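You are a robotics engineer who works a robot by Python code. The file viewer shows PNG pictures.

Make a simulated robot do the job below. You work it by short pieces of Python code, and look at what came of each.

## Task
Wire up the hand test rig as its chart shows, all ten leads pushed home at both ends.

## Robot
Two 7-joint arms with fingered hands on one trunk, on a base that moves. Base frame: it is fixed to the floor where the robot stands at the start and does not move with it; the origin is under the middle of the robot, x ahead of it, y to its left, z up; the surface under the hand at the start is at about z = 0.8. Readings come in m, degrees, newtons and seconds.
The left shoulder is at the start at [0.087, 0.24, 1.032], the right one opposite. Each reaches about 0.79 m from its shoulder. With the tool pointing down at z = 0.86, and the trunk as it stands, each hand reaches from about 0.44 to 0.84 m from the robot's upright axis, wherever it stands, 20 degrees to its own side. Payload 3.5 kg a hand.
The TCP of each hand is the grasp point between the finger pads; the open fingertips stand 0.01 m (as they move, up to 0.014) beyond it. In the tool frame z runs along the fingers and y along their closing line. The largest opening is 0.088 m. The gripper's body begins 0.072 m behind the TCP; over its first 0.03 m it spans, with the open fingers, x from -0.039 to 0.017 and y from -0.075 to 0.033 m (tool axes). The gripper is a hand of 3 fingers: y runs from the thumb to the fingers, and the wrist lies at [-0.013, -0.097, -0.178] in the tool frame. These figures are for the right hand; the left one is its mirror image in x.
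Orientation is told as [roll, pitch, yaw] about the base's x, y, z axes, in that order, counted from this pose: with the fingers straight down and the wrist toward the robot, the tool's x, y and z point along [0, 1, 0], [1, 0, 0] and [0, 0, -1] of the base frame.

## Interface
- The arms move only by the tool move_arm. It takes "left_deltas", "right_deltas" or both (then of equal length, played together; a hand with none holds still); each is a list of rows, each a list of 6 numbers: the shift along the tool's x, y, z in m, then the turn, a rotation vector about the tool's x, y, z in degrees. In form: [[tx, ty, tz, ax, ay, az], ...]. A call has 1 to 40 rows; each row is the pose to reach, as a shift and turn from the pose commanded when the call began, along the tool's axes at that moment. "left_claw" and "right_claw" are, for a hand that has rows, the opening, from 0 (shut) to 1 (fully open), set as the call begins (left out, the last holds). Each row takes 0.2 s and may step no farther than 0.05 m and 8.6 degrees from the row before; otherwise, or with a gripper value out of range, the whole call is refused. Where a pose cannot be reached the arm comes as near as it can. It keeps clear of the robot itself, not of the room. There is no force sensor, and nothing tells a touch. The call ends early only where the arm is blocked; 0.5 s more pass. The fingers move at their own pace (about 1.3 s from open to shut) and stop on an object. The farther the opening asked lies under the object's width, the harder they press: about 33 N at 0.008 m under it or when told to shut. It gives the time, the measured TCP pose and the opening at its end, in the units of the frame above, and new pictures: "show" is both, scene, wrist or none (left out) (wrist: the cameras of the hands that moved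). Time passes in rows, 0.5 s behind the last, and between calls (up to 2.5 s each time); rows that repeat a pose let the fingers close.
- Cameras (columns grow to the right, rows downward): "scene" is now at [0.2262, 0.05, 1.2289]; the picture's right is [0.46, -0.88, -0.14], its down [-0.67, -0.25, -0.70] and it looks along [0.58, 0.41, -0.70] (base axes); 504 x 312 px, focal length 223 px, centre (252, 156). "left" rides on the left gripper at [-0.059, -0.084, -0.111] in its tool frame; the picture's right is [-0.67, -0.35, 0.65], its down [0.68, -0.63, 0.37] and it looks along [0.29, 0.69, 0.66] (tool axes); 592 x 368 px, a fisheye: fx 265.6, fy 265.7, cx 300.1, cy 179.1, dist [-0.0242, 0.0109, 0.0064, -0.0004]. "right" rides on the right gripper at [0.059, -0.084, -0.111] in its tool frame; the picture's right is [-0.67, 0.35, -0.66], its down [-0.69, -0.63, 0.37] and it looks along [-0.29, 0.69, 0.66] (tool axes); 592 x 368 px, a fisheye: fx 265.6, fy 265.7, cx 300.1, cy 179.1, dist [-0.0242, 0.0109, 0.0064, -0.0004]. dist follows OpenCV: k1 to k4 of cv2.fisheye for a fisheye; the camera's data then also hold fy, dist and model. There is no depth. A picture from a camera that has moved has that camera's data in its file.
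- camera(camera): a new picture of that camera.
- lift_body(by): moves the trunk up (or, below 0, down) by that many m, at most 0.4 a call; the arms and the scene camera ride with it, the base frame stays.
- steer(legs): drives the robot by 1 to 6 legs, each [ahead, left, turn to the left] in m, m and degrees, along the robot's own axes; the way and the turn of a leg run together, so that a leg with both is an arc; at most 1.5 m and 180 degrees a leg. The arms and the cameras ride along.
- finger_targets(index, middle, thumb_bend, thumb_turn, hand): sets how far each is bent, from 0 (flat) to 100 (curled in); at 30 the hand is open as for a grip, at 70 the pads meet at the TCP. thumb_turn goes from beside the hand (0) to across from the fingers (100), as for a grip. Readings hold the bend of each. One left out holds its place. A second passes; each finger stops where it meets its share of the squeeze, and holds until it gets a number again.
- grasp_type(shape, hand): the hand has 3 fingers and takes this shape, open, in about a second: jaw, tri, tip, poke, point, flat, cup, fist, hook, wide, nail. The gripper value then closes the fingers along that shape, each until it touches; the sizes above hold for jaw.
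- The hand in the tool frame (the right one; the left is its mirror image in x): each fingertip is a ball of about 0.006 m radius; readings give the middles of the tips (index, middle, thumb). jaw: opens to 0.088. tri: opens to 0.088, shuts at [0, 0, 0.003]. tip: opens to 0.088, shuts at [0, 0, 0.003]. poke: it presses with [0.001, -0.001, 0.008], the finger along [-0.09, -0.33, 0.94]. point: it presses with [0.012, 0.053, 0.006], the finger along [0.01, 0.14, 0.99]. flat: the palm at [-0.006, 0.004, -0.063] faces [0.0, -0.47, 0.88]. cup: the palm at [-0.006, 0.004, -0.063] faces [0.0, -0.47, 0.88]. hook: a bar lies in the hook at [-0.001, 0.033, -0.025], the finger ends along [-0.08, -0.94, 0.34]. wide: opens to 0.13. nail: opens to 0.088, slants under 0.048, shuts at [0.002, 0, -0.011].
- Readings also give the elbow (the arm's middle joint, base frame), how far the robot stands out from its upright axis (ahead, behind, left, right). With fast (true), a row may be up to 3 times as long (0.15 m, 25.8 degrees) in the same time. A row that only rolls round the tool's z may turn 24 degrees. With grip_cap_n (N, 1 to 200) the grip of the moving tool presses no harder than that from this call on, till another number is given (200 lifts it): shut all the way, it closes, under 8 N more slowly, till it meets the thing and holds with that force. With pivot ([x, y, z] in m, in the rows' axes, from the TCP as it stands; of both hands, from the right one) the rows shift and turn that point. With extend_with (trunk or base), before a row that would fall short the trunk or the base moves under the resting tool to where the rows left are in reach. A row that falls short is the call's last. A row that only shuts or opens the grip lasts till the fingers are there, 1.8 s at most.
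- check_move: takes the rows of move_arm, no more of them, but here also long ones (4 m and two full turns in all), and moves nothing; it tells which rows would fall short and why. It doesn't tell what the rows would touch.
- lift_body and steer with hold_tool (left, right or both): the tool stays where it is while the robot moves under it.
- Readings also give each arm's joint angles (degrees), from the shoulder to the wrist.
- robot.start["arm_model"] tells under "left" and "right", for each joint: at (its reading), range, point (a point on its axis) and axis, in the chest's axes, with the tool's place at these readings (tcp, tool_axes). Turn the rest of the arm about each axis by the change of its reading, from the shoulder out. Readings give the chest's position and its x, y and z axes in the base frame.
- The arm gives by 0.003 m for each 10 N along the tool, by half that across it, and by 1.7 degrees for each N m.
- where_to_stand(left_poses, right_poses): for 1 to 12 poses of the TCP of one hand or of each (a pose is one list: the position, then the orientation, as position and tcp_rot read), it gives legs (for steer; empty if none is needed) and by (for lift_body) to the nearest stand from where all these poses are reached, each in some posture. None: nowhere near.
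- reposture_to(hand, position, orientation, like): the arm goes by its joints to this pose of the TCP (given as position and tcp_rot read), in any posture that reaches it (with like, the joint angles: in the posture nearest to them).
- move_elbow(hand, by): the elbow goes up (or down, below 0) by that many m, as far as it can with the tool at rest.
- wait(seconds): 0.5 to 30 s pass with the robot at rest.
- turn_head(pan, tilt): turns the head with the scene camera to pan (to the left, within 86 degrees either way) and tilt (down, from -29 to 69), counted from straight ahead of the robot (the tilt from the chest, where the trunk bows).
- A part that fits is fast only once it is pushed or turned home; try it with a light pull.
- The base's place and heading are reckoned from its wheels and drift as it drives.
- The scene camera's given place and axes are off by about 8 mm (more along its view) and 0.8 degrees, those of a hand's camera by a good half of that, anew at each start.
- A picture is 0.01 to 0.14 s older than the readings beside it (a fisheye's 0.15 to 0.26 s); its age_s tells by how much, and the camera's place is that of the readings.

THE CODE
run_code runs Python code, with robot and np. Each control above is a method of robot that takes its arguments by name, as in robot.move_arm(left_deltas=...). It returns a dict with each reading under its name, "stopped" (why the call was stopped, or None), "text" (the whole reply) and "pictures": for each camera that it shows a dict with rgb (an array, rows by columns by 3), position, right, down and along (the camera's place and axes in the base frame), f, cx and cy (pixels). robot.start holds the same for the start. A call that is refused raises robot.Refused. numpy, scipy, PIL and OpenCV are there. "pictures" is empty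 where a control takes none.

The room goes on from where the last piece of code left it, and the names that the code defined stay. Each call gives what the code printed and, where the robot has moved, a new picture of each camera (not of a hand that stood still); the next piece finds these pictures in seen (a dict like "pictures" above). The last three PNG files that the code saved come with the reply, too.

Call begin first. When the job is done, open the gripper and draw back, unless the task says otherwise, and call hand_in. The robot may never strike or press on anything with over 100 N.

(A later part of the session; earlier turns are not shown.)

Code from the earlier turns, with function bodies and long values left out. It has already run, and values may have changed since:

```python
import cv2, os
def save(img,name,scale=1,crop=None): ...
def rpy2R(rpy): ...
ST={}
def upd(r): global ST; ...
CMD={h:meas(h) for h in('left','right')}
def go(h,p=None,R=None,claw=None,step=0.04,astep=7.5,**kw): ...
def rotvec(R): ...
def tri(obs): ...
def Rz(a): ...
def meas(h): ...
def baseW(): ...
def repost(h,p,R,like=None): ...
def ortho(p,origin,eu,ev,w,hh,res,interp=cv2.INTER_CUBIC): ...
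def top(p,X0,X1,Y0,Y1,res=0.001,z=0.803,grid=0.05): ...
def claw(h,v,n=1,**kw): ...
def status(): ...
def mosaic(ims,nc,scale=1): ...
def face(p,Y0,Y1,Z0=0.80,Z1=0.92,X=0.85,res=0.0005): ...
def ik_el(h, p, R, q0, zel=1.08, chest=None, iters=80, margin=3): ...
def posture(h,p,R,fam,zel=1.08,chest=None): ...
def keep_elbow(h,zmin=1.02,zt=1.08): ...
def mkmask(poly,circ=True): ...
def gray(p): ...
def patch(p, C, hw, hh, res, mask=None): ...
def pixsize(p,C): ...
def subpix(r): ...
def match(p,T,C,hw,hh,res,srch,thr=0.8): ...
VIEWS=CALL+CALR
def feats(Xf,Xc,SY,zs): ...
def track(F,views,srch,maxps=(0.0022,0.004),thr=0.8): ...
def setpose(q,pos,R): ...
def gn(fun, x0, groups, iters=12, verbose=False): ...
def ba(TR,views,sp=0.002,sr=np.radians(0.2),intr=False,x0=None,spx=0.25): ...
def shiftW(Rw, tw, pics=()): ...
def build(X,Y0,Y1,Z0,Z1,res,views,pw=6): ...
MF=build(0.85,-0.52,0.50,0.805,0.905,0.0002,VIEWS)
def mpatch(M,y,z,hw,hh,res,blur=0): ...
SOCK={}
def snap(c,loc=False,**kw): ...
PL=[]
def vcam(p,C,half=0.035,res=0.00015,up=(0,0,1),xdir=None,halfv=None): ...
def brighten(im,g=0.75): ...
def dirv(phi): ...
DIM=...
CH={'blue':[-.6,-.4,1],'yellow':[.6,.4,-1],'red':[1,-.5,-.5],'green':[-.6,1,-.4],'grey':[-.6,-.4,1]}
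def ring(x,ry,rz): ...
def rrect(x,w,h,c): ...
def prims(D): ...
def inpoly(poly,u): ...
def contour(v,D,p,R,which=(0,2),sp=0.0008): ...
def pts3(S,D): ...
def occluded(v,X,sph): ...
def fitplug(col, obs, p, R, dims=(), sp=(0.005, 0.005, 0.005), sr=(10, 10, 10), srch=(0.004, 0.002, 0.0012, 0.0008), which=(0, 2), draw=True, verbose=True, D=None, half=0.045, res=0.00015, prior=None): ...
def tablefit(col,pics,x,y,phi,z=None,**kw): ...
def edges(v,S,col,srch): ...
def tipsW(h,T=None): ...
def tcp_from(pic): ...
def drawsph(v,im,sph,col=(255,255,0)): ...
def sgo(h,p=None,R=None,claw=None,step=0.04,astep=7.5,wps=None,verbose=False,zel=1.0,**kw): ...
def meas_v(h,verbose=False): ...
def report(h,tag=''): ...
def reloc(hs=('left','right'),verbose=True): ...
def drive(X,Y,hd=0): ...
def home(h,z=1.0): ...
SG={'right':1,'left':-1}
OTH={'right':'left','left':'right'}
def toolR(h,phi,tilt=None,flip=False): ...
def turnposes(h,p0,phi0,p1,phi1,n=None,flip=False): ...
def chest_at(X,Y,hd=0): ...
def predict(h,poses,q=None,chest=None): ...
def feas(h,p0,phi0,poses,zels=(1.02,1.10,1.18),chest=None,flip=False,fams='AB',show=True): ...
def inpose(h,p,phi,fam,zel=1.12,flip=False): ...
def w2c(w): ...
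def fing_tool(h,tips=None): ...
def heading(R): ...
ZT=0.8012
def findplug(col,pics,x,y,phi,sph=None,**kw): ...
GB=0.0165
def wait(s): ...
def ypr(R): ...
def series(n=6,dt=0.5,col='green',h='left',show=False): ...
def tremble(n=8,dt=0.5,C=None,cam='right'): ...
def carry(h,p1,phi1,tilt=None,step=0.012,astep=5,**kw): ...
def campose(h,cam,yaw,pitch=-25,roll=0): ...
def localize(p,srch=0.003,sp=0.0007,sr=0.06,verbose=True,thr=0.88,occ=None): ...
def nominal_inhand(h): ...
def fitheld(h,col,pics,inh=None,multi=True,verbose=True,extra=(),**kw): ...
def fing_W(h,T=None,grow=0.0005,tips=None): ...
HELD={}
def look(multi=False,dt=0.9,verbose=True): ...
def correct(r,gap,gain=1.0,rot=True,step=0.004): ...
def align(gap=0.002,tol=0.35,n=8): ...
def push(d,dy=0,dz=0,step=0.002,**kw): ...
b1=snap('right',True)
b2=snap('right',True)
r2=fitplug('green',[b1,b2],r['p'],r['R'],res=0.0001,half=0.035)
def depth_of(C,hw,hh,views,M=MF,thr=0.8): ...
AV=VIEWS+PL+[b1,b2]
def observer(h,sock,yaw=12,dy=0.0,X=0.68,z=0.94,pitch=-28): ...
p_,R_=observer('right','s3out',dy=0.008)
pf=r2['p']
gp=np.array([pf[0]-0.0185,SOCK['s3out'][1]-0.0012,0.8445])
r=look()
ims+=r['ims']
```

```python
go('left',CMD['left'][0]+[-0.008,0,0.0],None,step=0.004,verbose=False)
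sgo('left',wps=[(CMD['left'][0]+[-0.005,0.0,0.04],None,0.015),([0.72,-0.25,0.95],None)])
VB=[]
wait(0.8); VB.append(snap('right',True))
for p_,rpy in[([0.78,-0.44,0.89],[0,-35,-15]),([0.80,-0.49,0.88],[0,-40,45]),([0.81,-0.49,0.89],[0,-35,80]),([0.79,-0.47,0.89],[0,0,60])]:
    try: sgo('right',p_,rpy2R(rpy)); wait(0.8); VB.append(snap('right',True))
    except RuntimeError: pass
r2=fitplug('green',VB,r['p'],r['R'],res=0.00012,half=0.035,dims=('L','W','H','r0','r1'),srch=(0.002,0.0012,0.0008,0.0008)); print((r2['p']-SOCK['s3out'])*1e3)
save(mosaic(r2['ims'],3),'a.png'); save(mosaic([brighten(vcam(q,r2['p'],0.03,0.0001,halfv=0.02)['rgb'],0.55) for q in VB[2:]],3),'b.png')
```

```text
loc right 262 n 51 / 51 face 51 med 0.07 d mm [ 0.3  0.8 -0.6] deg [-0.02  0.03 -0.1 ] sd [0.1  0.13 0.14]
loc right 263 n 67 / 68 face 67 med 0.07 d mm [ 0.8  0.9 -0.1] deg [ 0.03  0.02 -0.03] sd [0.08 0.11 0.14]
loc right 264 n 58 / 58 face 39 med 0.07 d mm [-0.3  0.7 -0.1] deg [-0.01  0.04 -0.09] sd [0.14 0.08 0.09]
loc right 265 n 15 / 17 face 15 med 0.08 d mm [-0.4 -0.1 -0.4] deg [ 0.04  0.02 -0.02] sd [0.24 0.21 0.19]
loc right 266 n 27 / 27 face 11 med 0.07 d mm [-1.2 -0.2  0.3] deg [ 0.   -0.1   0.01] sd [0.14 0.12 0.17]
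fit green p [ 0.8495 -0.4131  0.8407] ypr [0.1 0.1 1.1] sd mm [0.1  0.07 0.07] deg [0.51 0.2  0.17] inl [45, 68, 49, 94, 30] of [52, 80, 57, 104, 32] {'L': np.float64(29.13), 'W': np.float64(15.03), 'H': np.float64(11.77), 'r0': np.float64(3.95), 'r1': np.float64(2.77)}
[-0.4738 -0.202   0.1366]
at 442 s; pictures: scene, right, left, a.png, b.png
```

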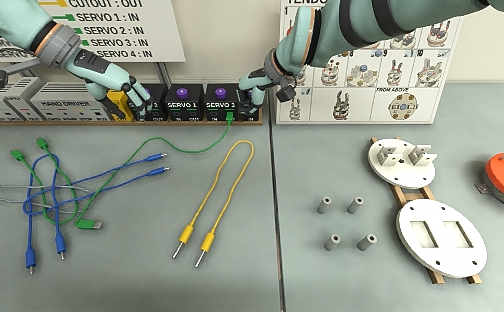

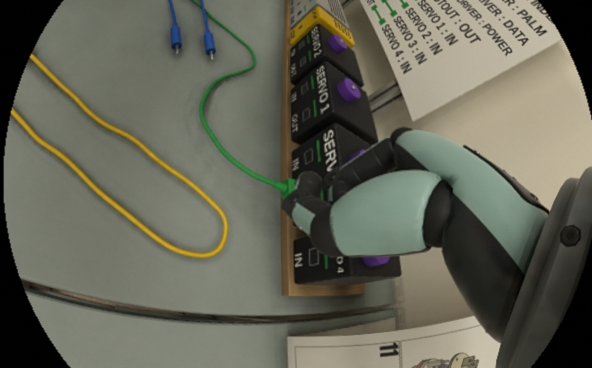

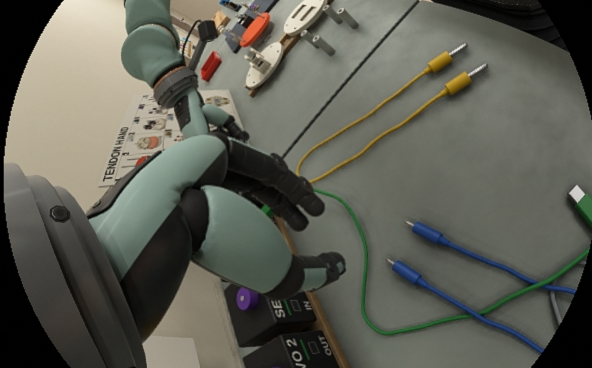

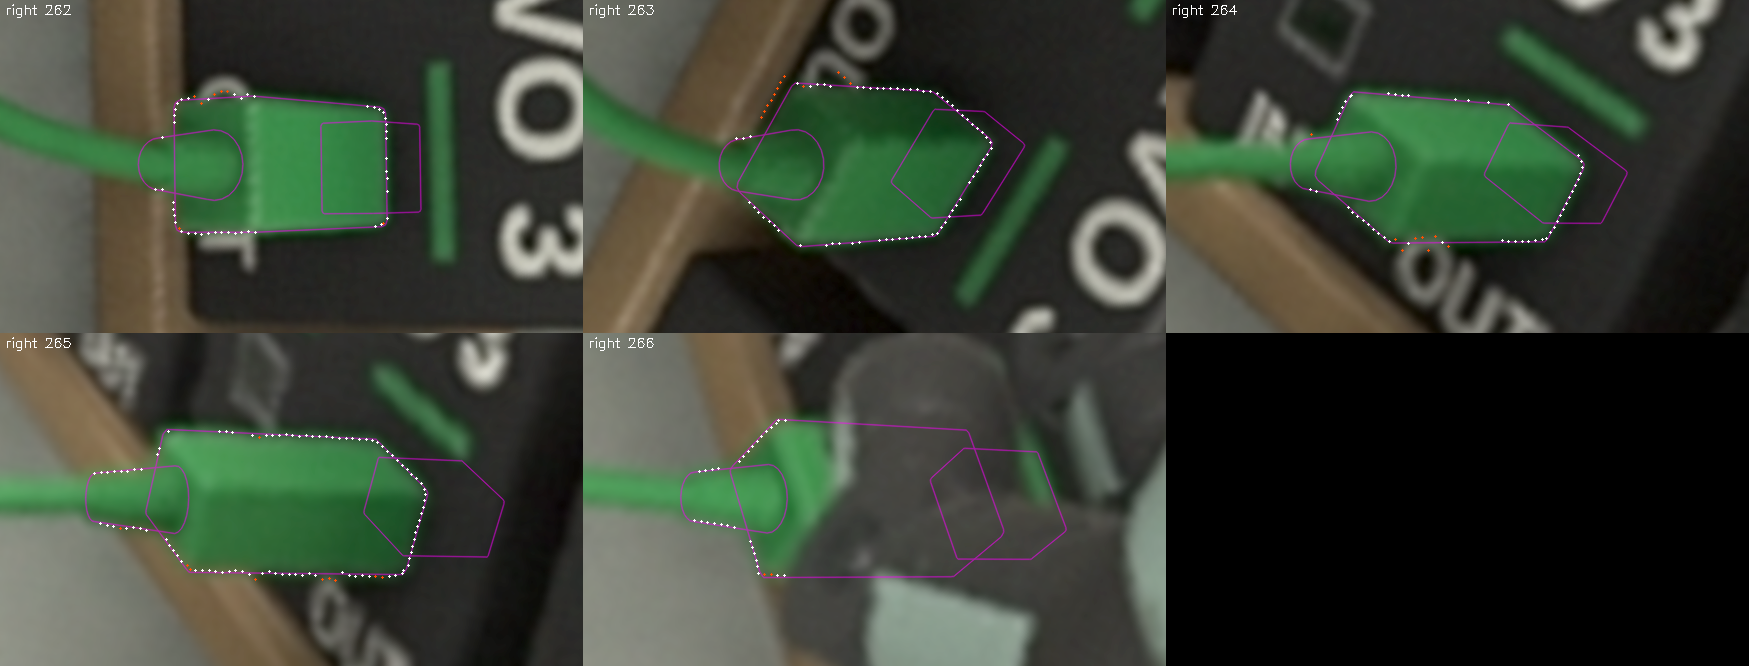

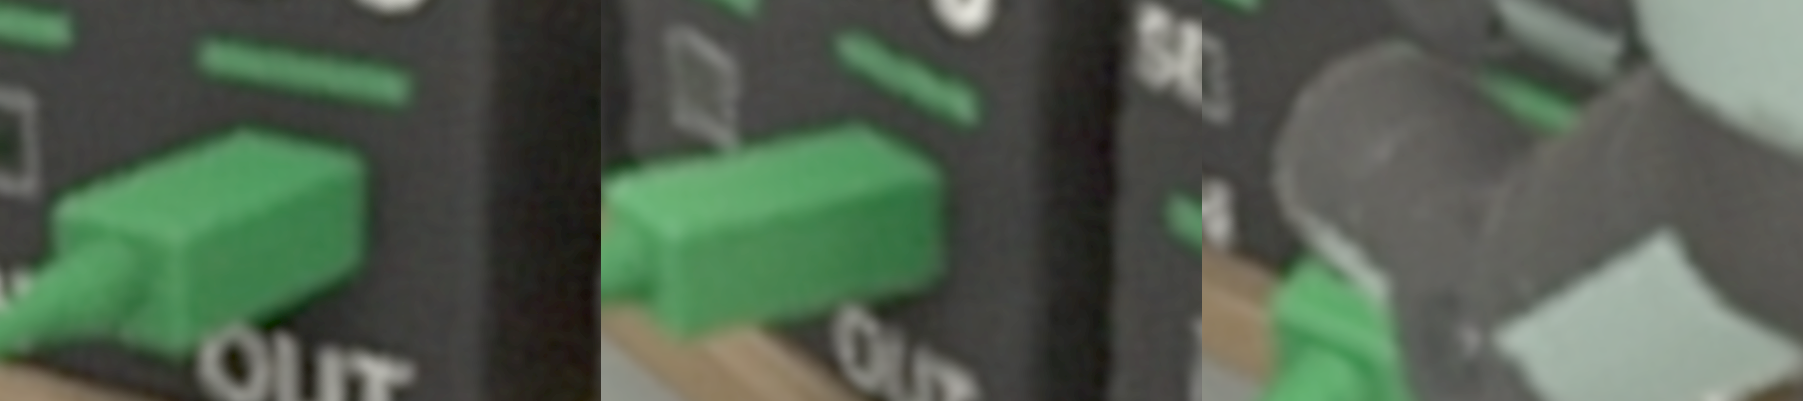

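```python
DIM['green'].update(L=0.0291,W=0.01495,H=0.0116,r0=0.00395,r1=0.0027)
rr=fitheld('left','green',list(HELD['pics']),HELD['inh']); print((rr['p']-SOCK['s3out'])*1e3)
DONE={'s3out':'green'}
def colmap(im,col):
    im=im.astype(np.float32); f=(im@np.array(CH[col],np.float32))/(im.max(-1)+15)
    if col=='grey': return np.clip((f+0.045)/0.07,0,1)*(f<0.2)
    return np.clip((f-0.12)/0.2,0,1)
def coarse(col,pic,x,y,phi,rad=0.02,dphi=25):
    D=DIM[col]; res=0.001; n=int((rad+0.04)/res); best=None
    for a in np.arange(phi-dphi,phi+dphi+1,4):
        e=dirv(a); w=dirv(a+90)
        M=colmap(ortho(pic,np.array([x,y,ZT+D['H']/2])-e*n*res-w*n*res,e,w,2*n+1,2*n+1,res,cv2.INTER_LINEAR),col).astype(np.float32)
        U,V=np.meshgrid((np.arange(61)-30)*res,(np.arange(31)-15)*res)
        T=((np.abs(U)<D['L']/2)&(np.abs(V)<D['W']/2+0.0005))|((U<0)&(np.abs(V)<np.where(U>-D['L']/2-0.01,0.0033,0.002)))
        R_=cv2.matchTemplate(M,T.astype(np.float32)*2-1,cv2.TM_CCORR)
        yy,xx=np.mgrid[:R_.shape[0],:R_.shape[1]]; R_[np.hypot(xx+30-n,yy+15-n)*res>rad]=-1e9
        v,u=np.unravel_index(np.argmax(R_),R_.shape)
        if best is None or R_[v,u]>best[0]: best=(R_[v,u]/1.0,np.array([x,y,0])+e*(u+30-n)*res+w*(v+15-n)*res,a,R_[v,u]/T.sum())
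    return best[1][0],best[1][1],best[2],best[3]
def overview(X0=0.42,X1=0.87,Y0=None,Y1=None,name='a.png',res=0.0007,pan=0,tilt=38):
    hp=ST['head pan, tilt']
    if abs(hp[0]-pan)>1 or abs(hp[1]-tilt)>1: upd(robot.turn_head(pan=pan,tilt=tilt)); wait(0.5)
    s=snap('scene'); b=baseW(); yc=b[1]+0.5*np.tan(np.radians(pan))
    save(top(s,X0,X1,Y0 if Y0 is not None else round(yc-0.42,2),Y1 if Y1 is not None else round(yc+0.42,2),res),name); return s
sgo('right',wps=[([0.76,-0.50,0.93],None),home('right')])
sgo('left',[0.66,-0.12,0.97],toolR('left',-45))
s=overview(pan=15)
```

```text
fit green p [ 0.8494 -0.4131  0.8409] ypr [ 0.4 -0.3  0. ] sd mm [0.09 0.1  0.1 ] deg [0.74 0.29 0.22] inl [85, 55] of [87, 60] {}
[-0.5557 -0.2535  0.365 ]
low elbow right 0.9372999999999999
at 450 s; pictures: scene, right, left, a.png
```

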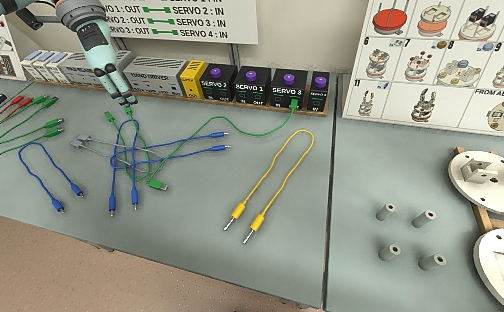

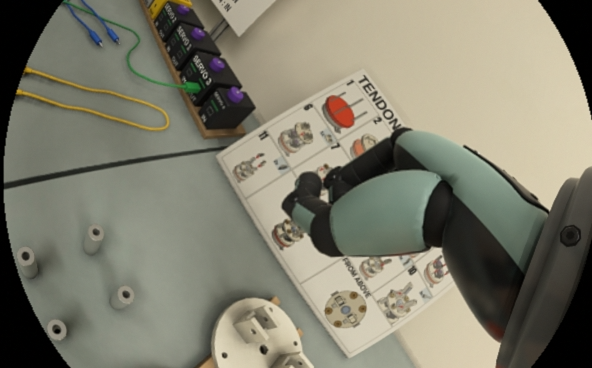

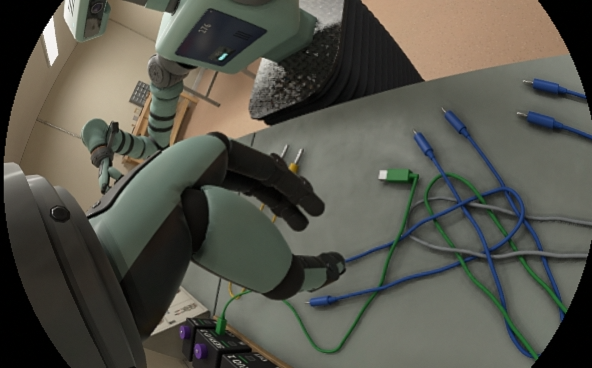

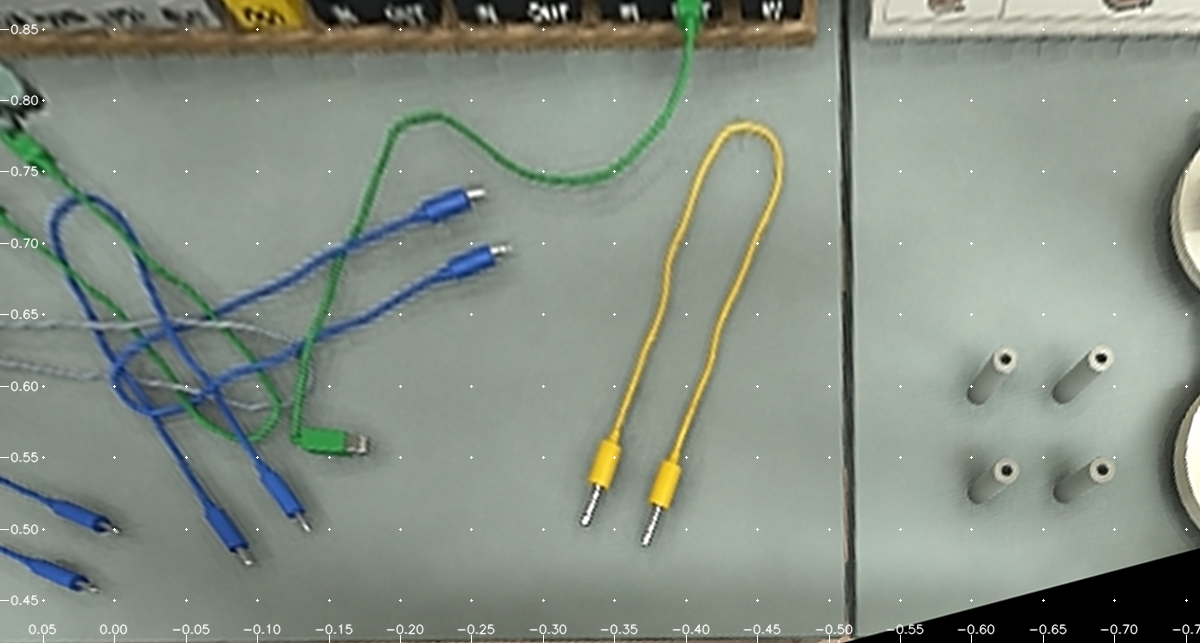

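```python
sgo('left',[0.60,-0.20,0.885],toolR('left',-60)); wait(0.8)
a=snap('left')
save(top(a,0.48,0.82,-0.30,0.08,0.0003),'a.png')
print(coarse('green',a,0.56,-0.15,-92))
```

```text
(np.float64(0.5662166070010584), np.float64(-0.15680836231368395), np.int64(-97), np.float64(0.6062438264631632))
at 452 s; pictures: scene, left, a.png
```

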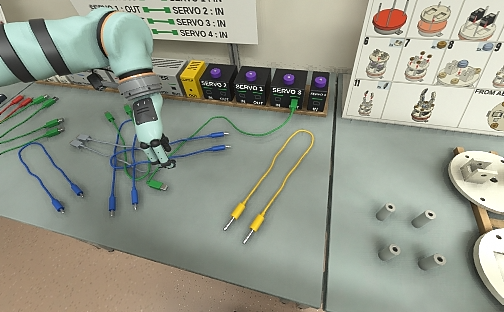

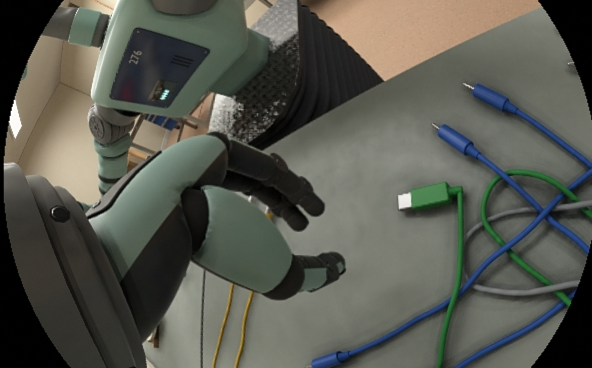

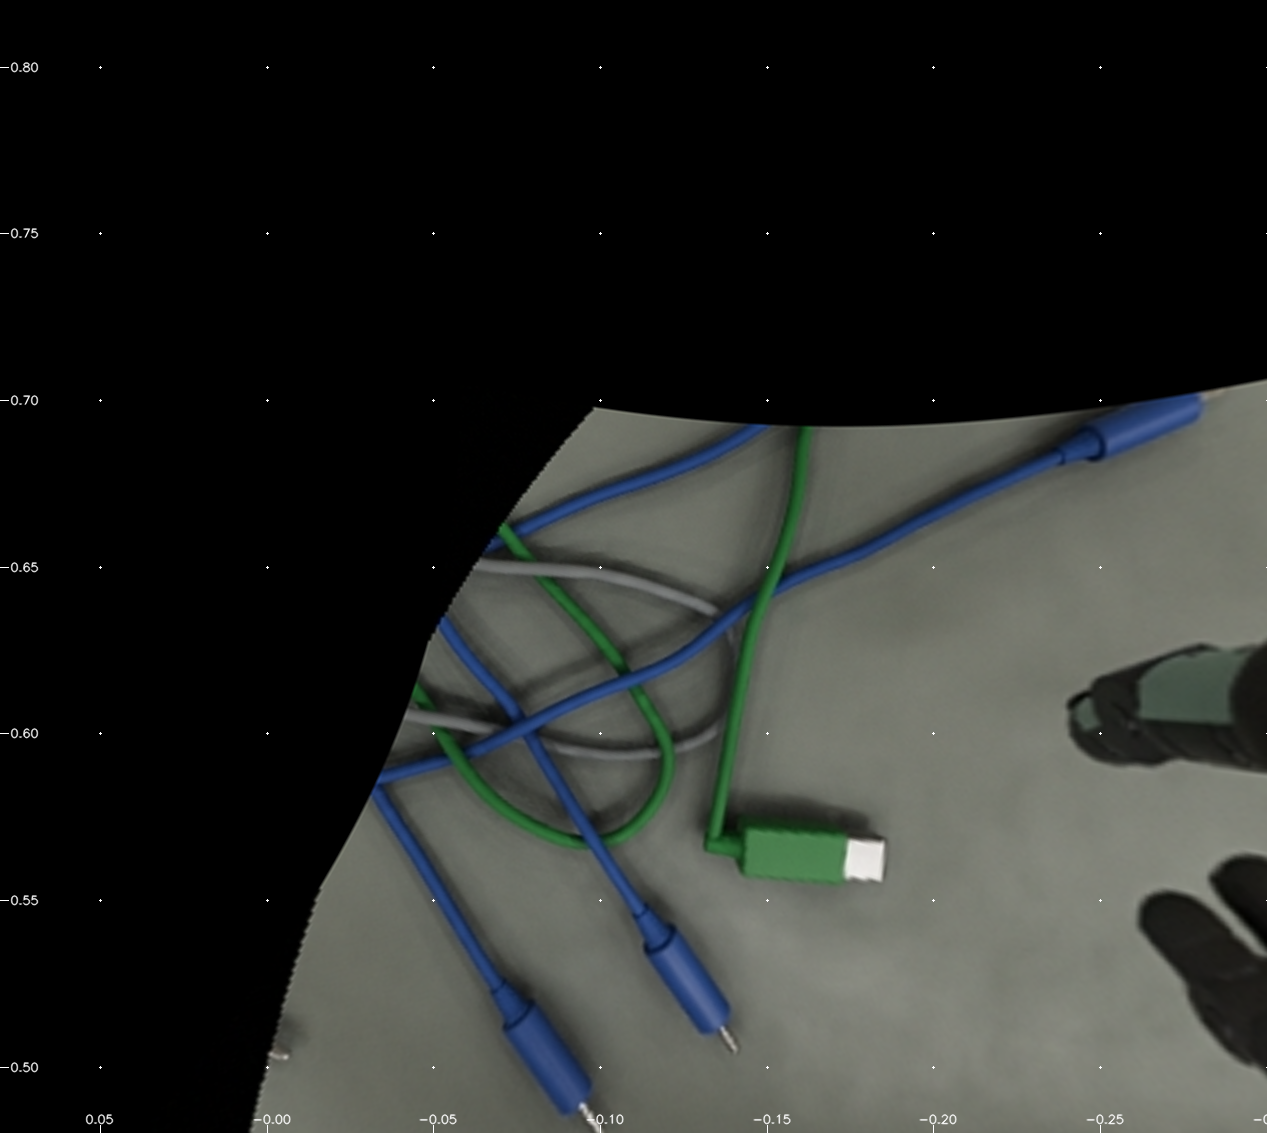

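```python
ZG=0.8108
def own_fit(h,col,p,R,pics=(),zs=0.0008,**kw):
    a=snap(h); sph=fing_W(h,tcp_from(a))
    kw.setdefault('srch',(0.004,0.0025,0.0015,0.001)); kw.setdefault('sr',(6,4,8))
    p=np.array(p,float)
    r=fitplug(col,[(q,None,sph) for q in (a,)+tuple(pics)],p,R,sp=(0.004,0.004,zs),**kw); r['T']=tcp_from(a); r['pic']=a
    return r
def hover(h,col,x,y,phi,rad=0.02,dphi=25,z=0.86,fwd=0.035,ow=None):
    D=DIM[col]
    sgo(h,np.array([x,y,z])+dirv(phi)*fwd,toolR(h,phi),claw=w2c(ow or D['W']+0.012)); wait(0.8)
    a=snap(h); x,y,phi,sc=coarse(col,a,x,y,phi,rad,dphi)
    p=np.array([x,y,ZT+D['H']/2])+dirv(phi)*D['L']/2
    r=own_fit(h,col,p,Rz(phi)); print('coarse score',round(sc,2)); return r
def descend(h,r,gb=None,zg=None,side=0.0):
    col=r['col']; phi=heading(r['R']); gb=gb or GB; zg=zg or ZG
    gp=r['p']-dirv(phi)*gb+dirv(phi+90)*side; gp[2]=zg
    sgo(h,gp+[0,0,0.022],toolR(h,phi),step=0.02); wait(0.5)
    go(h,gp+[0,0,0.004],None,step=0.006,verbose=False); wait(0.7)
    r2=own_fit(h,col,r['p'],r['R'],srch=(0.003,0.0015,0.001))
    want=r2['p']-dirv(phi)*gb+dirv(phi+90)*side; d=want-r2['T'][0]; d[2]=0; print('xy error mm',(d*1e3).round(1))
    if np.linalg.norm(d)>0.004 or r2['ninl'][0]<25: print('doubtful fit'); d*=0
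    go(h,np.r_[(CMD[h][0]+0.8*d)[:2],zg],None,step=0.002,verbose=False); wait(0.5)
    return r2
def grip(h,r,cap=5,lift=0.015):
    col=r['col']; claw(h,0,n=6,grip_cap_n=cap,verbose=False); wait(0.5); T=meas(h)
    go(h,CMD[h][0]+[0,0,lift],None,step=0.004,verbose=False); wait(0.8)
    HELD.clear(); HELD.update(h=h,col=col)
    a=snap(h); inh=(T[1].T@(r['p']-T[0]),T[1].T@r['R'])
    f=fitheld(h,col,[a],inh,multi=False,verbose=False); HELD['inh']=f['inh']
    print('w',ST[h+'_gripper_width'],ST[h+'_fingertips'],'inh',(f['inh'][0]*1e3).round(1),'ypr',ypr(f['R']).round(1),'inl',f['ninl'],f['n'])
    return f
r=hover('left','green',0.565,-0.157,-95); r2=descend('left',r); f=grip('left',r2)
save(mosaic(r['ims']+r2['ims']+f['ims'],3),'a.png')
```

```text
fit green p [ 0.5652 -0.1694  0.8077] ypr [-96.5   3.7  -0.3] sd mm [0.3  0.13 0.6 ] deg [1.52 1.39 0.66] inl [110] of [122] {}
coarse score 0.52
fit green p [ 0.5653 -0.1694  0.8069] ypr [-94.5   0.5  -4.4] sd mm [0.44 0.38 0.51] deg [2.66 1.72 1.02] inl [71] of [85] {}
xy error mm [0.6 0.7 0. ]
w 0.0116 [[-0.0072, 0.0105, 0.003], [0.0087, 0.0115, 0.0025], [0.0004, -0.012, 0.0018]] inh [17.4  0.8  8. ] ypr [-95.    1.1  -4.7] inl [39] [40]
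at 464 s; pictures: scene, left
```

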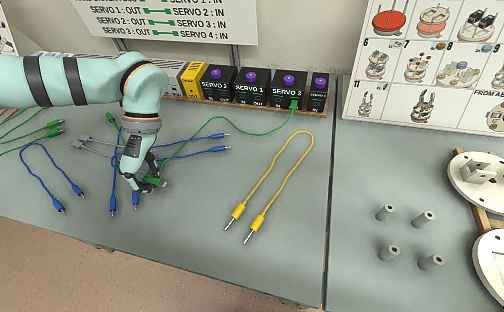

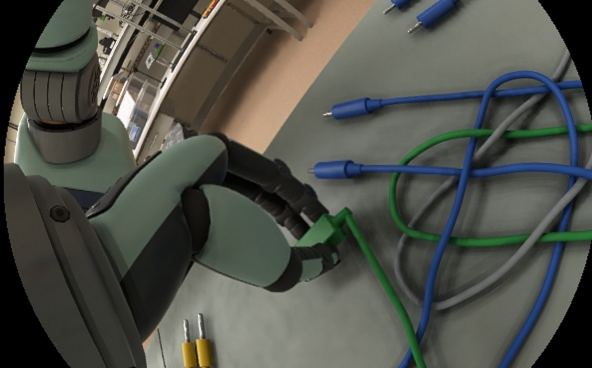

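```python
def present(sock,zpre=0.865,dy=0.008,obs_via=True):
    h=HELD['h']; o=OTH[h]; HELD['sock']=sock; y=SOCK[sock][1]; D=DIM[HELD['col']]
    Xp=0.85-D['Lt']-0.015-GB
    carry(h,[Xp-0.03,y,zpre],0); carry(h,[Xp,y,0.845],0)
    p_,R_=observer(o,sock,dy=dy)
    sgo(o,wps=[(p_+[-0.04,-SG[o]*0.04,0.04],R_),(p_,R_,0.02)]); go(h,verbose=False)
    HELD['inh']=None
    return look(multi=True)
carry('left',CMD['left'][0]+[0,0,0.07],-95)
carry('left',[0.62,-0.33,0.90],-55)
carry('left',[0.70,-0.45,0.88],-10)
r=present('s4in'); save(mosaic(r['ims'],2),'a.png'); status()
```

```text
NOT REACHABLE right right hand would fall short: row 1, 2 (row 1: joint 5, 7 at its end (1 is at the shoulder); short by 0.004 m and 1.0 degrees; another posture of the arm reaches the last pose; with extend_with the robot looks for a place from which the rows are in reach)
Traceback (most recent call last):
  File "code72", line 13, in <module>
    r=present('s4in'); save(mosaic(r['ims'],2),'a.png'); status()
  File "code72", line 7, in present
    sgo(o,wps=[(p_+[-0.04,-SG[o]*0.04,0.04],R_),(p_,R_,0.02)]); go(h,verbose=False)
    ~~~^^^^^^^^^^^^^^^^^^^^^^^^^^^^^^^^^^^^^^^^^^^^^^^^^^^^^^^
  File "code33", line 15, in sgo
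    print('NOT REACHABLE',h,t.split('\n')[0]); raise RuntimeError('unreachable')
                                               ^^^^^^^^^^^^^^^^^^^^^^^^^^^^^^^^^
RuntimeError: unreachable
at 477 s; pictures: scene, left
```

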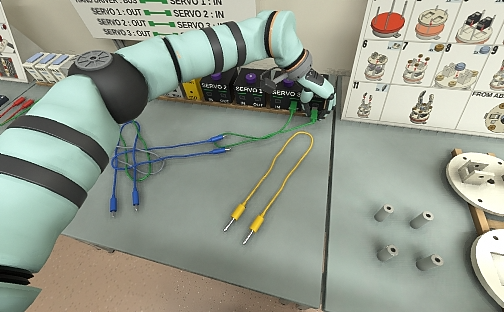

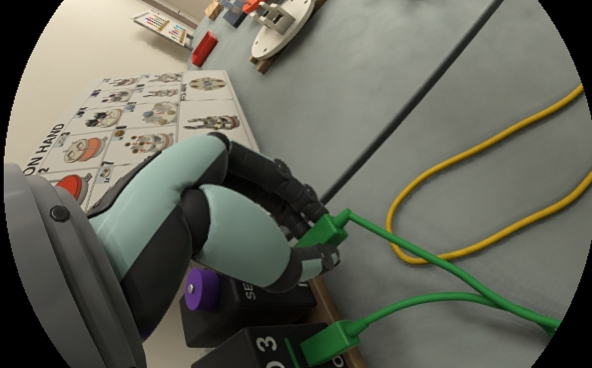

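```python
def fixA(h,force=False):
    q=ST[h+'_joint angles']
    if force or q[5]>-25 or not(10<q[4]<150) or q[0]<20 or not(-40<q[6]<160):
        p_,R_=home(h)
        if np.linalg.norm(CMD[h][0]-p_)>0.12:
            try: sgo(h,[min(CMD[h][0][0],0.72),CMD[h][0][1],0.97],None)
            except RuntimeError: pass
        qq=posture(h,p_,R_,'A',1.1); repost(h,p_,R_,qq)
def observe(sock=None,dy=0.008,**kw):
    h=HELD['h']; o=OTH[h]; sock=sock or HELD['sock']
    p_,R_=observer(o,sock,dy=dy,**kw)
    sgo(o,wps=[(p_+[-0.04,-SG[o]*0.04,0.04],R_),(p_,R_,0.02)]); go(h,verbose=False)
def present(sock,zpre=0.865,dy=0.008,**kw):
    h=HELD['h']; o=OTH[h]; HELD['sock']=sock; y=SOCK[sock][1]; D=DIM[HELD['col']]
    Xp=0.85-D['Lt']-0.015-GB
    fixA(o)
    carry(h,[Xp-0.03,y,zpre],0); carry(h,[Xp,y,0.845],0)
    observe(sock,dy,**kw); HELD['inh']=None
    return look(multi=True)
status(); fixA('right',True); observe(); HELD['inh']=None; r=look(multi=True); save(mosaic(r['ims'],2),'b.png'); status()
```

```text
left [ 0.809  -0.4672  0.8463] [  3.7   0.  -90. ] cmderr [ 2.5 -0.1  1.3] w 0.0115 tri q [102.8, 35.1, -81.1, 58.4, -74.9, 67.4, 104.6] elb [ 0.581 -0.192  1.057]
right [ 0.6435 -0.6974  1.0008] [  0.1 -15.1  25. ] cmderr [-5.5 -3.1  0.8] w 0.0807 fist q [49.3, 61.0, 9.7, 136.1, -149.7, 116.3, 172.9] elb [ 0.441 -0.943  0.94 ]
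base [ 0.169  -0.4743  0.6889] chest [ 0.2255 -0.4716  1.0428] t 477.0
right [ 0.6477 -0.6949  1.0009] [  0.1 -15.   25.1] [55.2, 102.5, -15.2, 135.8, 99.1, -62.2, 59.3] [ 0.3477 -0.9928  1.1078]
tip [-11.86   0.47   1.36] ypr [-0.2 -2.7  0.9] gap 23.8 inh [17.1  0.2  6.3] hand-cmd [2.2 0.7 1.4] inl [53, 74] [60, 86] loc 3 26 w 0.0092
left [ 0.8091 -0.4674  0.8466] [  3.8   0.  -90. ] cmderr [ 2.6 -0.3  1.6] w 0.0092 tri q [104.7, 36.0, -83.2, 59.7, -72.6, 66.1, 105.3] elb [ 0.58  -0.192  1.055]
right [ 0.7817 -0.5529  0.884 ] [  0.1 -28.  -12. ] cmderr [-1.7  4.  -1.4] w 0.0807 fist q [94.1, 47.5, -75.9, 114.2, 60.9, -118.9, 138.9] elb [ 0.569 -0.815  1.026]
base [ 0.169  -0.4743  0.6889] chest [ 0.2281 -0.4699  1.0382] t 490.1
at 490 s; pictures: scene, right, b.png
```

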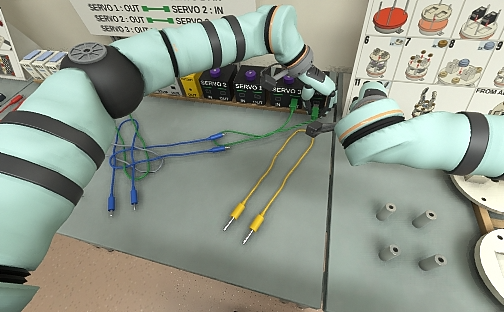

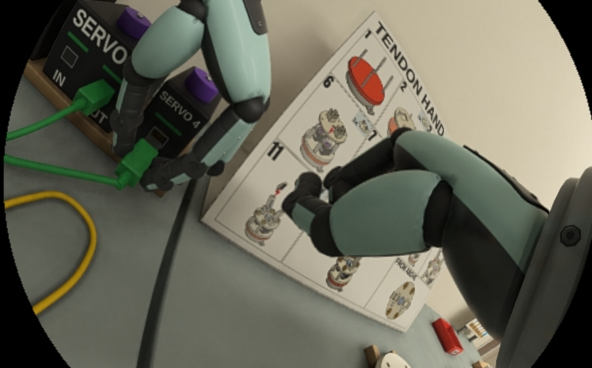

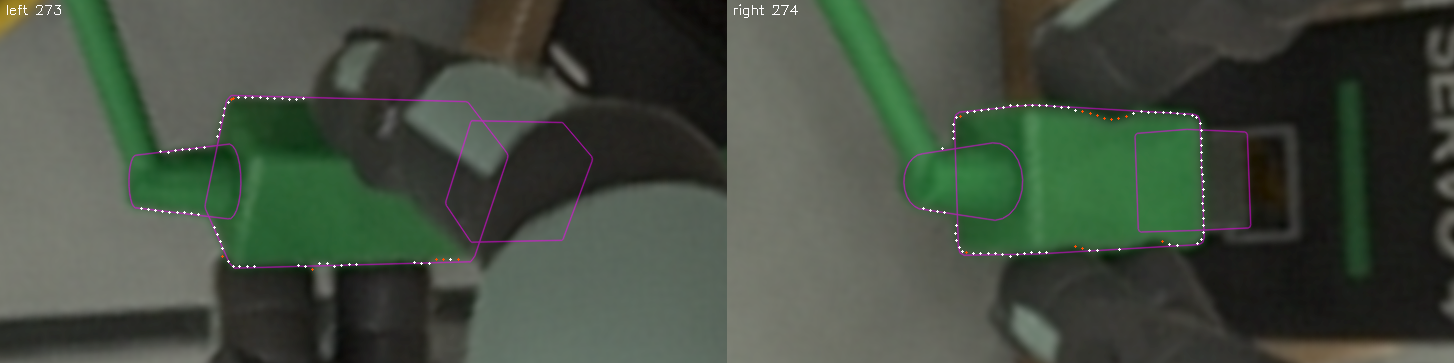

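```python
def enter(tries=4,depth=3.5,bias=(0,0)):
    h=HELD['h']
    for k in range(tries):
        if HELD['r']['e'][0]<-8: correct(HELD['r'],0.005); look()
        ok=align(); r0=HELD['r']; HELD['b0']=(r0['T'][0]-CMD[h][0])[0]*1e3
        r=push(depth+1-r0['e'][0],-0.5*r0['e'][1]+bias[0],-0.5*r0['e'][2]+bias[1])
        if 0.8<r['e'][0]<2.0 and abs(r['inh'][0][0]-r0['inh'][0][0])<0.0015: r=push(1.5)
        if r['e'][0]>1.8 and np.abs(r['e'][1:]).max()<1.6: return True
        print('not in; back off'); push(-(depth+4))
    return False
def press(cap=18,fmax=4.2,n=16,stepmax=3.0,mininh=0.011):
    h=HELD['h']; claw(h,0,n=3,grip_cap_n=cap,verbose=False); r=look(); last=None
    for i in range(n):
        gap=(0.85-r['p'][0])*1e3; defl=HELD['b0']-(r['T'][0]-CMD[h][0])[0]*1e3
        if last is not None and gap<1.3 and abs(last-gap)<0.3 and defl>fmax-0.6: print('bottomed, gap %.2f defl %.1f'%(gap,defl)); break
        if defl>fmax+1.5: print('high force, gap %.2f defl %.1f'%(gap,defl)); break
        if abs(r['inh'][0][0])<mininh: print('slipped, gap %.2f'%gap); break
        last=gap; yw,pt,_=ypr(r['R']); lev=gap+GB*1e3
        d=float(np.clip(gap-0.4+fmax-defl,1.2,max(stepmax,min(gap-6,8))))
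        r=push(d,np.clip(np.radians(yw)*lev*0.5,-0.7,0.7),np.clip(-np.radians(pt)*lev*0.5,-0.7,0.7))
    defl=HELD['b0']-(r['T'][0]-CMD[h][0])[0]*1e3
    if defl>1: go(h,CMD[h][0]-[defl*0.8e-3,0,0],None,step=0.002,verbose=False)
    claw(h,w2c(DIM[HELD['col']]['W']+0.007),n=3,verbose=False); r=look(multi=True)
    return (0.85-r['p'][0])*1e3
if enter(): print('gap',press())
save(mosaic(HELD['r']['ims'],2),'a.png')
```

```text
tip [-6.45  0.09  0.13] ypr [ 0.8 -0.6  0.7] gap 18.4 inh [16.6 -0.1  6.1] hand-cmd [1.2 0.3 1.1] inl [54, 65] [57, 78] loc 3 26 w 0.0095
tip [-1.9   0.81 -0.84] ypr [ 0.2  0.8 -0.3] gap 13.9 inh [16.4 -0.1  6.3] hand-cmd [1.5 1.1 0.7] inl [56, 60] [60, 77] loc 2 25 w 0.0099
tip [-2.75 -0.09 -0.58] ypr [ 0.8  0.8 -0.1] gap 14.8 inh [16.3 -0.3  6.1] hand-cmd [0.8 0.4 0.2] inl [54, 70] [59, 84] loc 2 26 w 0.01
tip [-2.   -0.48 -0.06] ypr [0.3 0.8 0.6] gap 14.0 inh [16.5 -0.1  6.2] hand-cmd [0.6 0.3 0.4] inl [54, 71] [59, 81] loc 2 26 w 0.01
tip [-1.99 -0.49 -0.11] ypr [0.3 0.9 0.6] gap 14.0 inh [16.5 -0.2  6.2] hand-cmd [ 0.7 -0.1  0.3] inl [55, 70] [60, 81] loc 2 26 w 0.01
tip [-1.94 -0.6  -0.2 ] ypr [0.1 1.  0.7] gap 13.9 inh [16.6 -0.1  6.3] hand-cmd [ 0.7 -0.4  0.2] inl [54, 66] [59, 76] loc 2 26 w 0.01
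tip [-2.34  0.72  0.02] ypr [ 0.1 -0.4  0. ] gap 14.3 inh [16.6 -0.1  6.2] hand-cmd [0.3 0.4 0.1] inl [52, 66] [59, 80] loc 2 25 w 0.01
tip [-1.72 -0.06 -0.13] ypr [ 0.2 -0.3 -0.7] gap 13.7 inh [16.4 -0.4  5.8] hand-cmd [ 0.8 -0.3 -0.4] inl [56, 64] [67, 84] loc 2 26 w 0.0103
tip [2.42 0.01 0.43] ypr [-0.1 -0.1 -0.3] gap 9.6 inh [15.6  0.1  6.2] hand-cmd [-0.5  0.4  0.6] inl [51, 62] [60, 76] loc 2 24 w 0.0103
tip [ 2.51 -0.63  0.61] ypr [-0.2  0.5  1.7] gap 9.5 inh [15.5  0.8  5.9] hand-cmd [-0.3  0.5  0.5] inl [37, 41] [46, 55] loc 2 24 w 0.0092
tip [ 5.59 -0.39  0.2 ] ypr [ 2.2  2.4 -0.7] gap 6.4 inh [15.  -0.1  6.7] hand-cmd [-0.2 -0.7  1.5] inl [45, 40] [46, 54] loc 2 24 w 0.0084
tip [ 7.13 -0.24  0.48] ypr [ 2.4  1.2 -1.5] gap 4.9 inh [14.4 -0.3  5.9] hand-cmd [-1.  -1.2  1.2] inl [48, 38] [50, 52] loc 2 24 w 0.0089
tip [11.23 -0.23  0.44] ypr [1.1 0.5 1.3] gap 0.8 inh [14.6  0.1  6.1] hand-cmd [-0.1 -1.   1.5] inl [44, 39] [52, 53] loc 3 26 w 0.0076
tip [11.27 -0.35  0.43] ypr [-0.1  1.2  1.2] gap 0.7 inh [13.9  0.4  6.4] hand-cmd [-2.4 -0.7  2. ] inl [46, 33] [54, 44] loc 3 25 w 0.0085
tip [11.34 -0.44  0.34] ypr [-0.2  1.4  1.2] gap 0.7 inh [13.6  0.6  6.5] hand-cmd [-3.4 -0.5  2.2] inl [50, 31] [56, 42] loc 3 25 w 0.0085
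bottomed, gap 0.66 defl 4.1
tip [11.56 -0.02  0.32] ypr [0.2 0.3 1.2] gap 0.4 inh [11.7  0.2  5.6] hand-cmd [ 2.1 -0.6  1. ] inl [70, 34] [90, 38] loc 2 27 w 0.0223
gap 0.44188451588578204
at 519 s; pictures: scene, left, a.png
```

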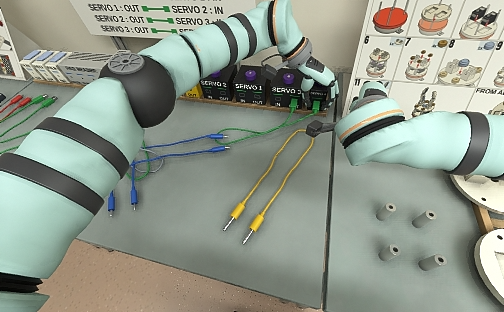

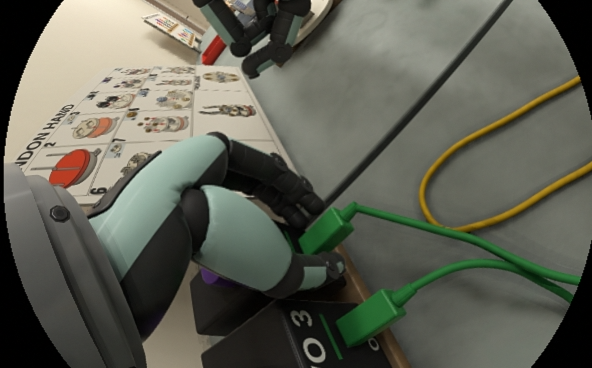

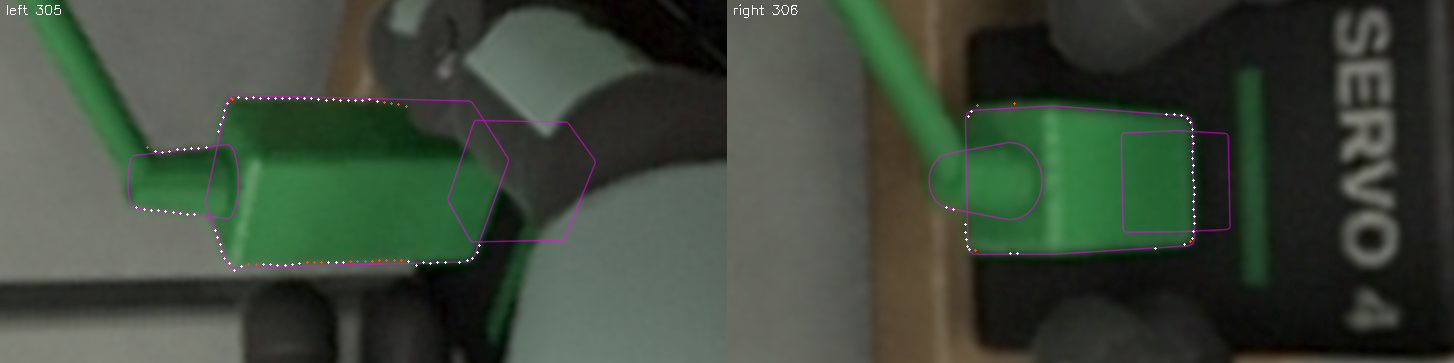

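```python
def retreat():
    h=HELD['h']; o=OTH[h]
    go(h,CMD[h][0]+[-0.006,0,0.0],None,step=0.004,verbose=False)
    go(h,CMD[h][0]+[-0.003,0,0.03],None,step=0.01,verbose=False)
    wait(0.7); b=snap(o,True,verbose=False); a=snap(h,True,verbose=False); r=HELD['r']; sph=fing_W(h,tcp_from(a))
    f=fitplug(HELD['col'],[(a,None,sph),(b,None,sph)],r['p'],r['R'],srch=(0.002,0.0012,0.0008),res=0.00011,half=0.04,verbose=False)
    print('SEATED',HELD['sock'],((f['p']-SOCK[HELD['sock']])*1e3).round(2),ypr(f['R']).round(1),f['ninl'],f['n']); DONE[HELD['sock']]=HELD['col']
    sgo(o,wps=[(CMD[o][0]+[-0.04,-SG[o]*0.04,0.05],None)])
    sgo(h,CMD[h][0]+[-0.08,-SG[h]*0.05,0.07],None)
    return f
f=retreat(); save(mosaic(f['ims'],2),'b.png')
sgo('right',*home('right'))
sgo('left',[0.66,-0.33,0.93],toolR('left',-20)); wait(0.8); a=snap('left'); save(top(a,0.48,0.85,-0.45,0.0,0.0004),'a.png')
```

```text
SEATED s4in [-0.52 -0.05  0.39] [ 0.   0.3 -0.2] [63, 36] [78, 42]
at 528 s; pictures: scene, right, left, b.png, a.png
```

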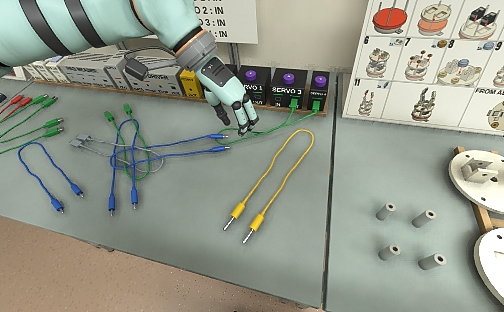

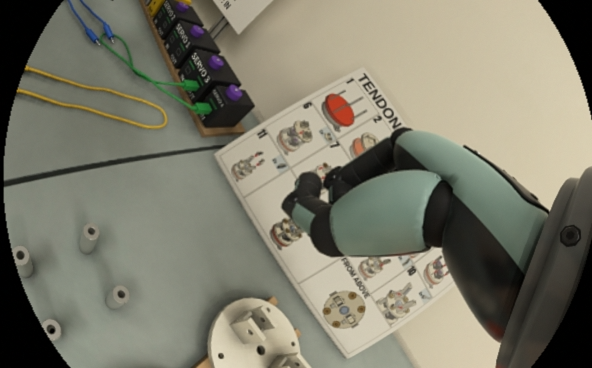

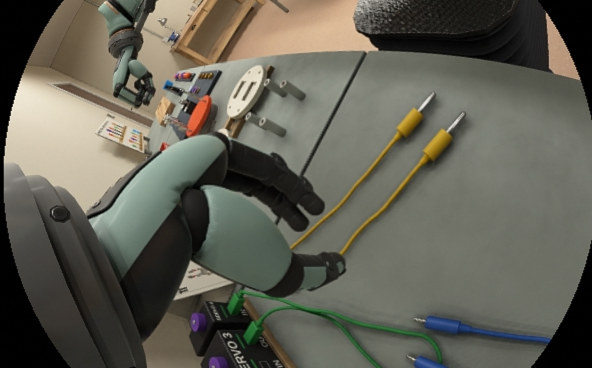

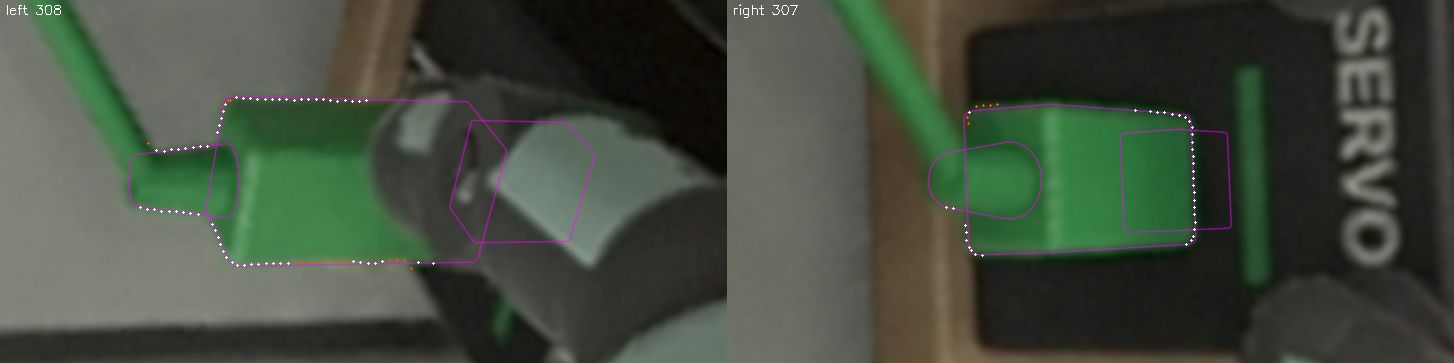

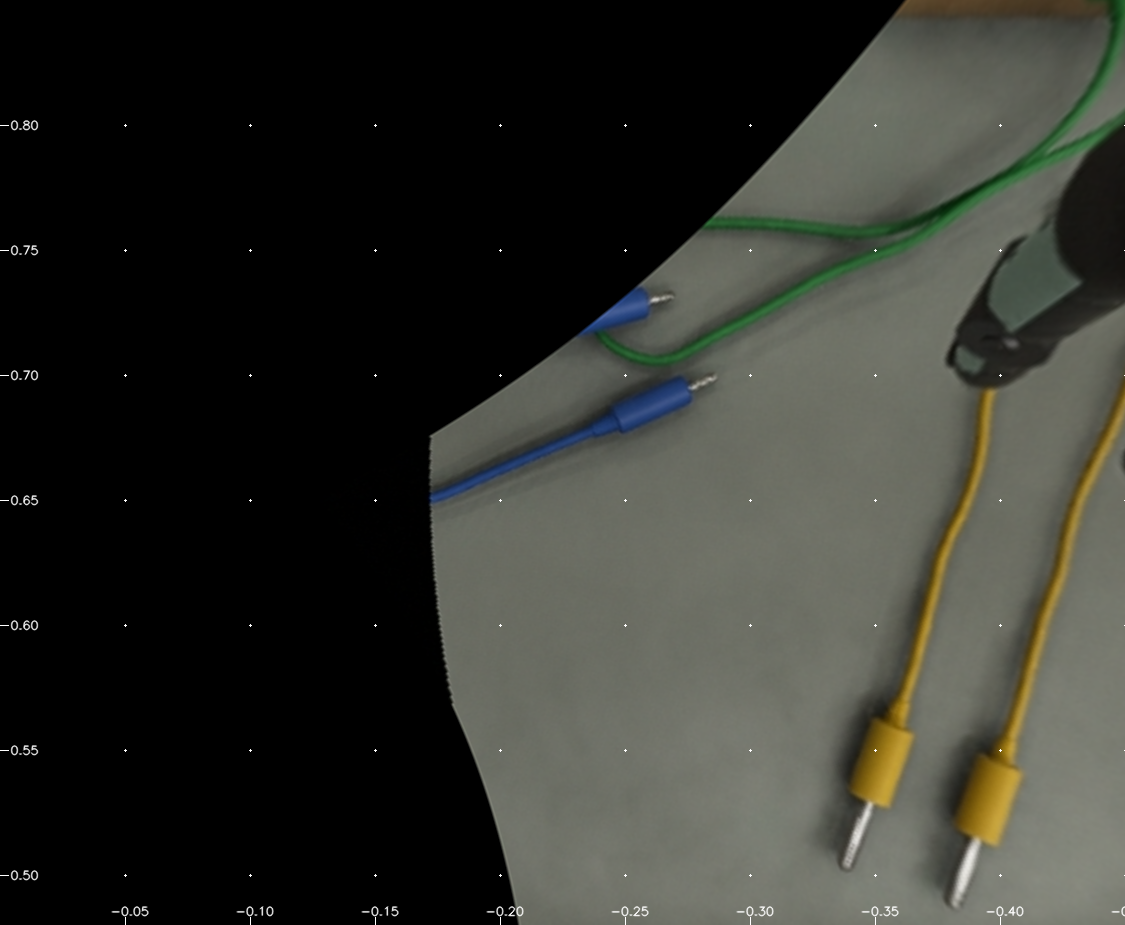

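```python
sgo('left',[0.745,-0.285,0.865],toolR('left',-68)); wait(0.8); a=snap('left')
save(brighten(vcam(a,[0.725,-0.235,0.805],0.07,0.00015)['rgb']),'a.png')
```

```text
at 531 s; pictures: scene, left, a.png
```

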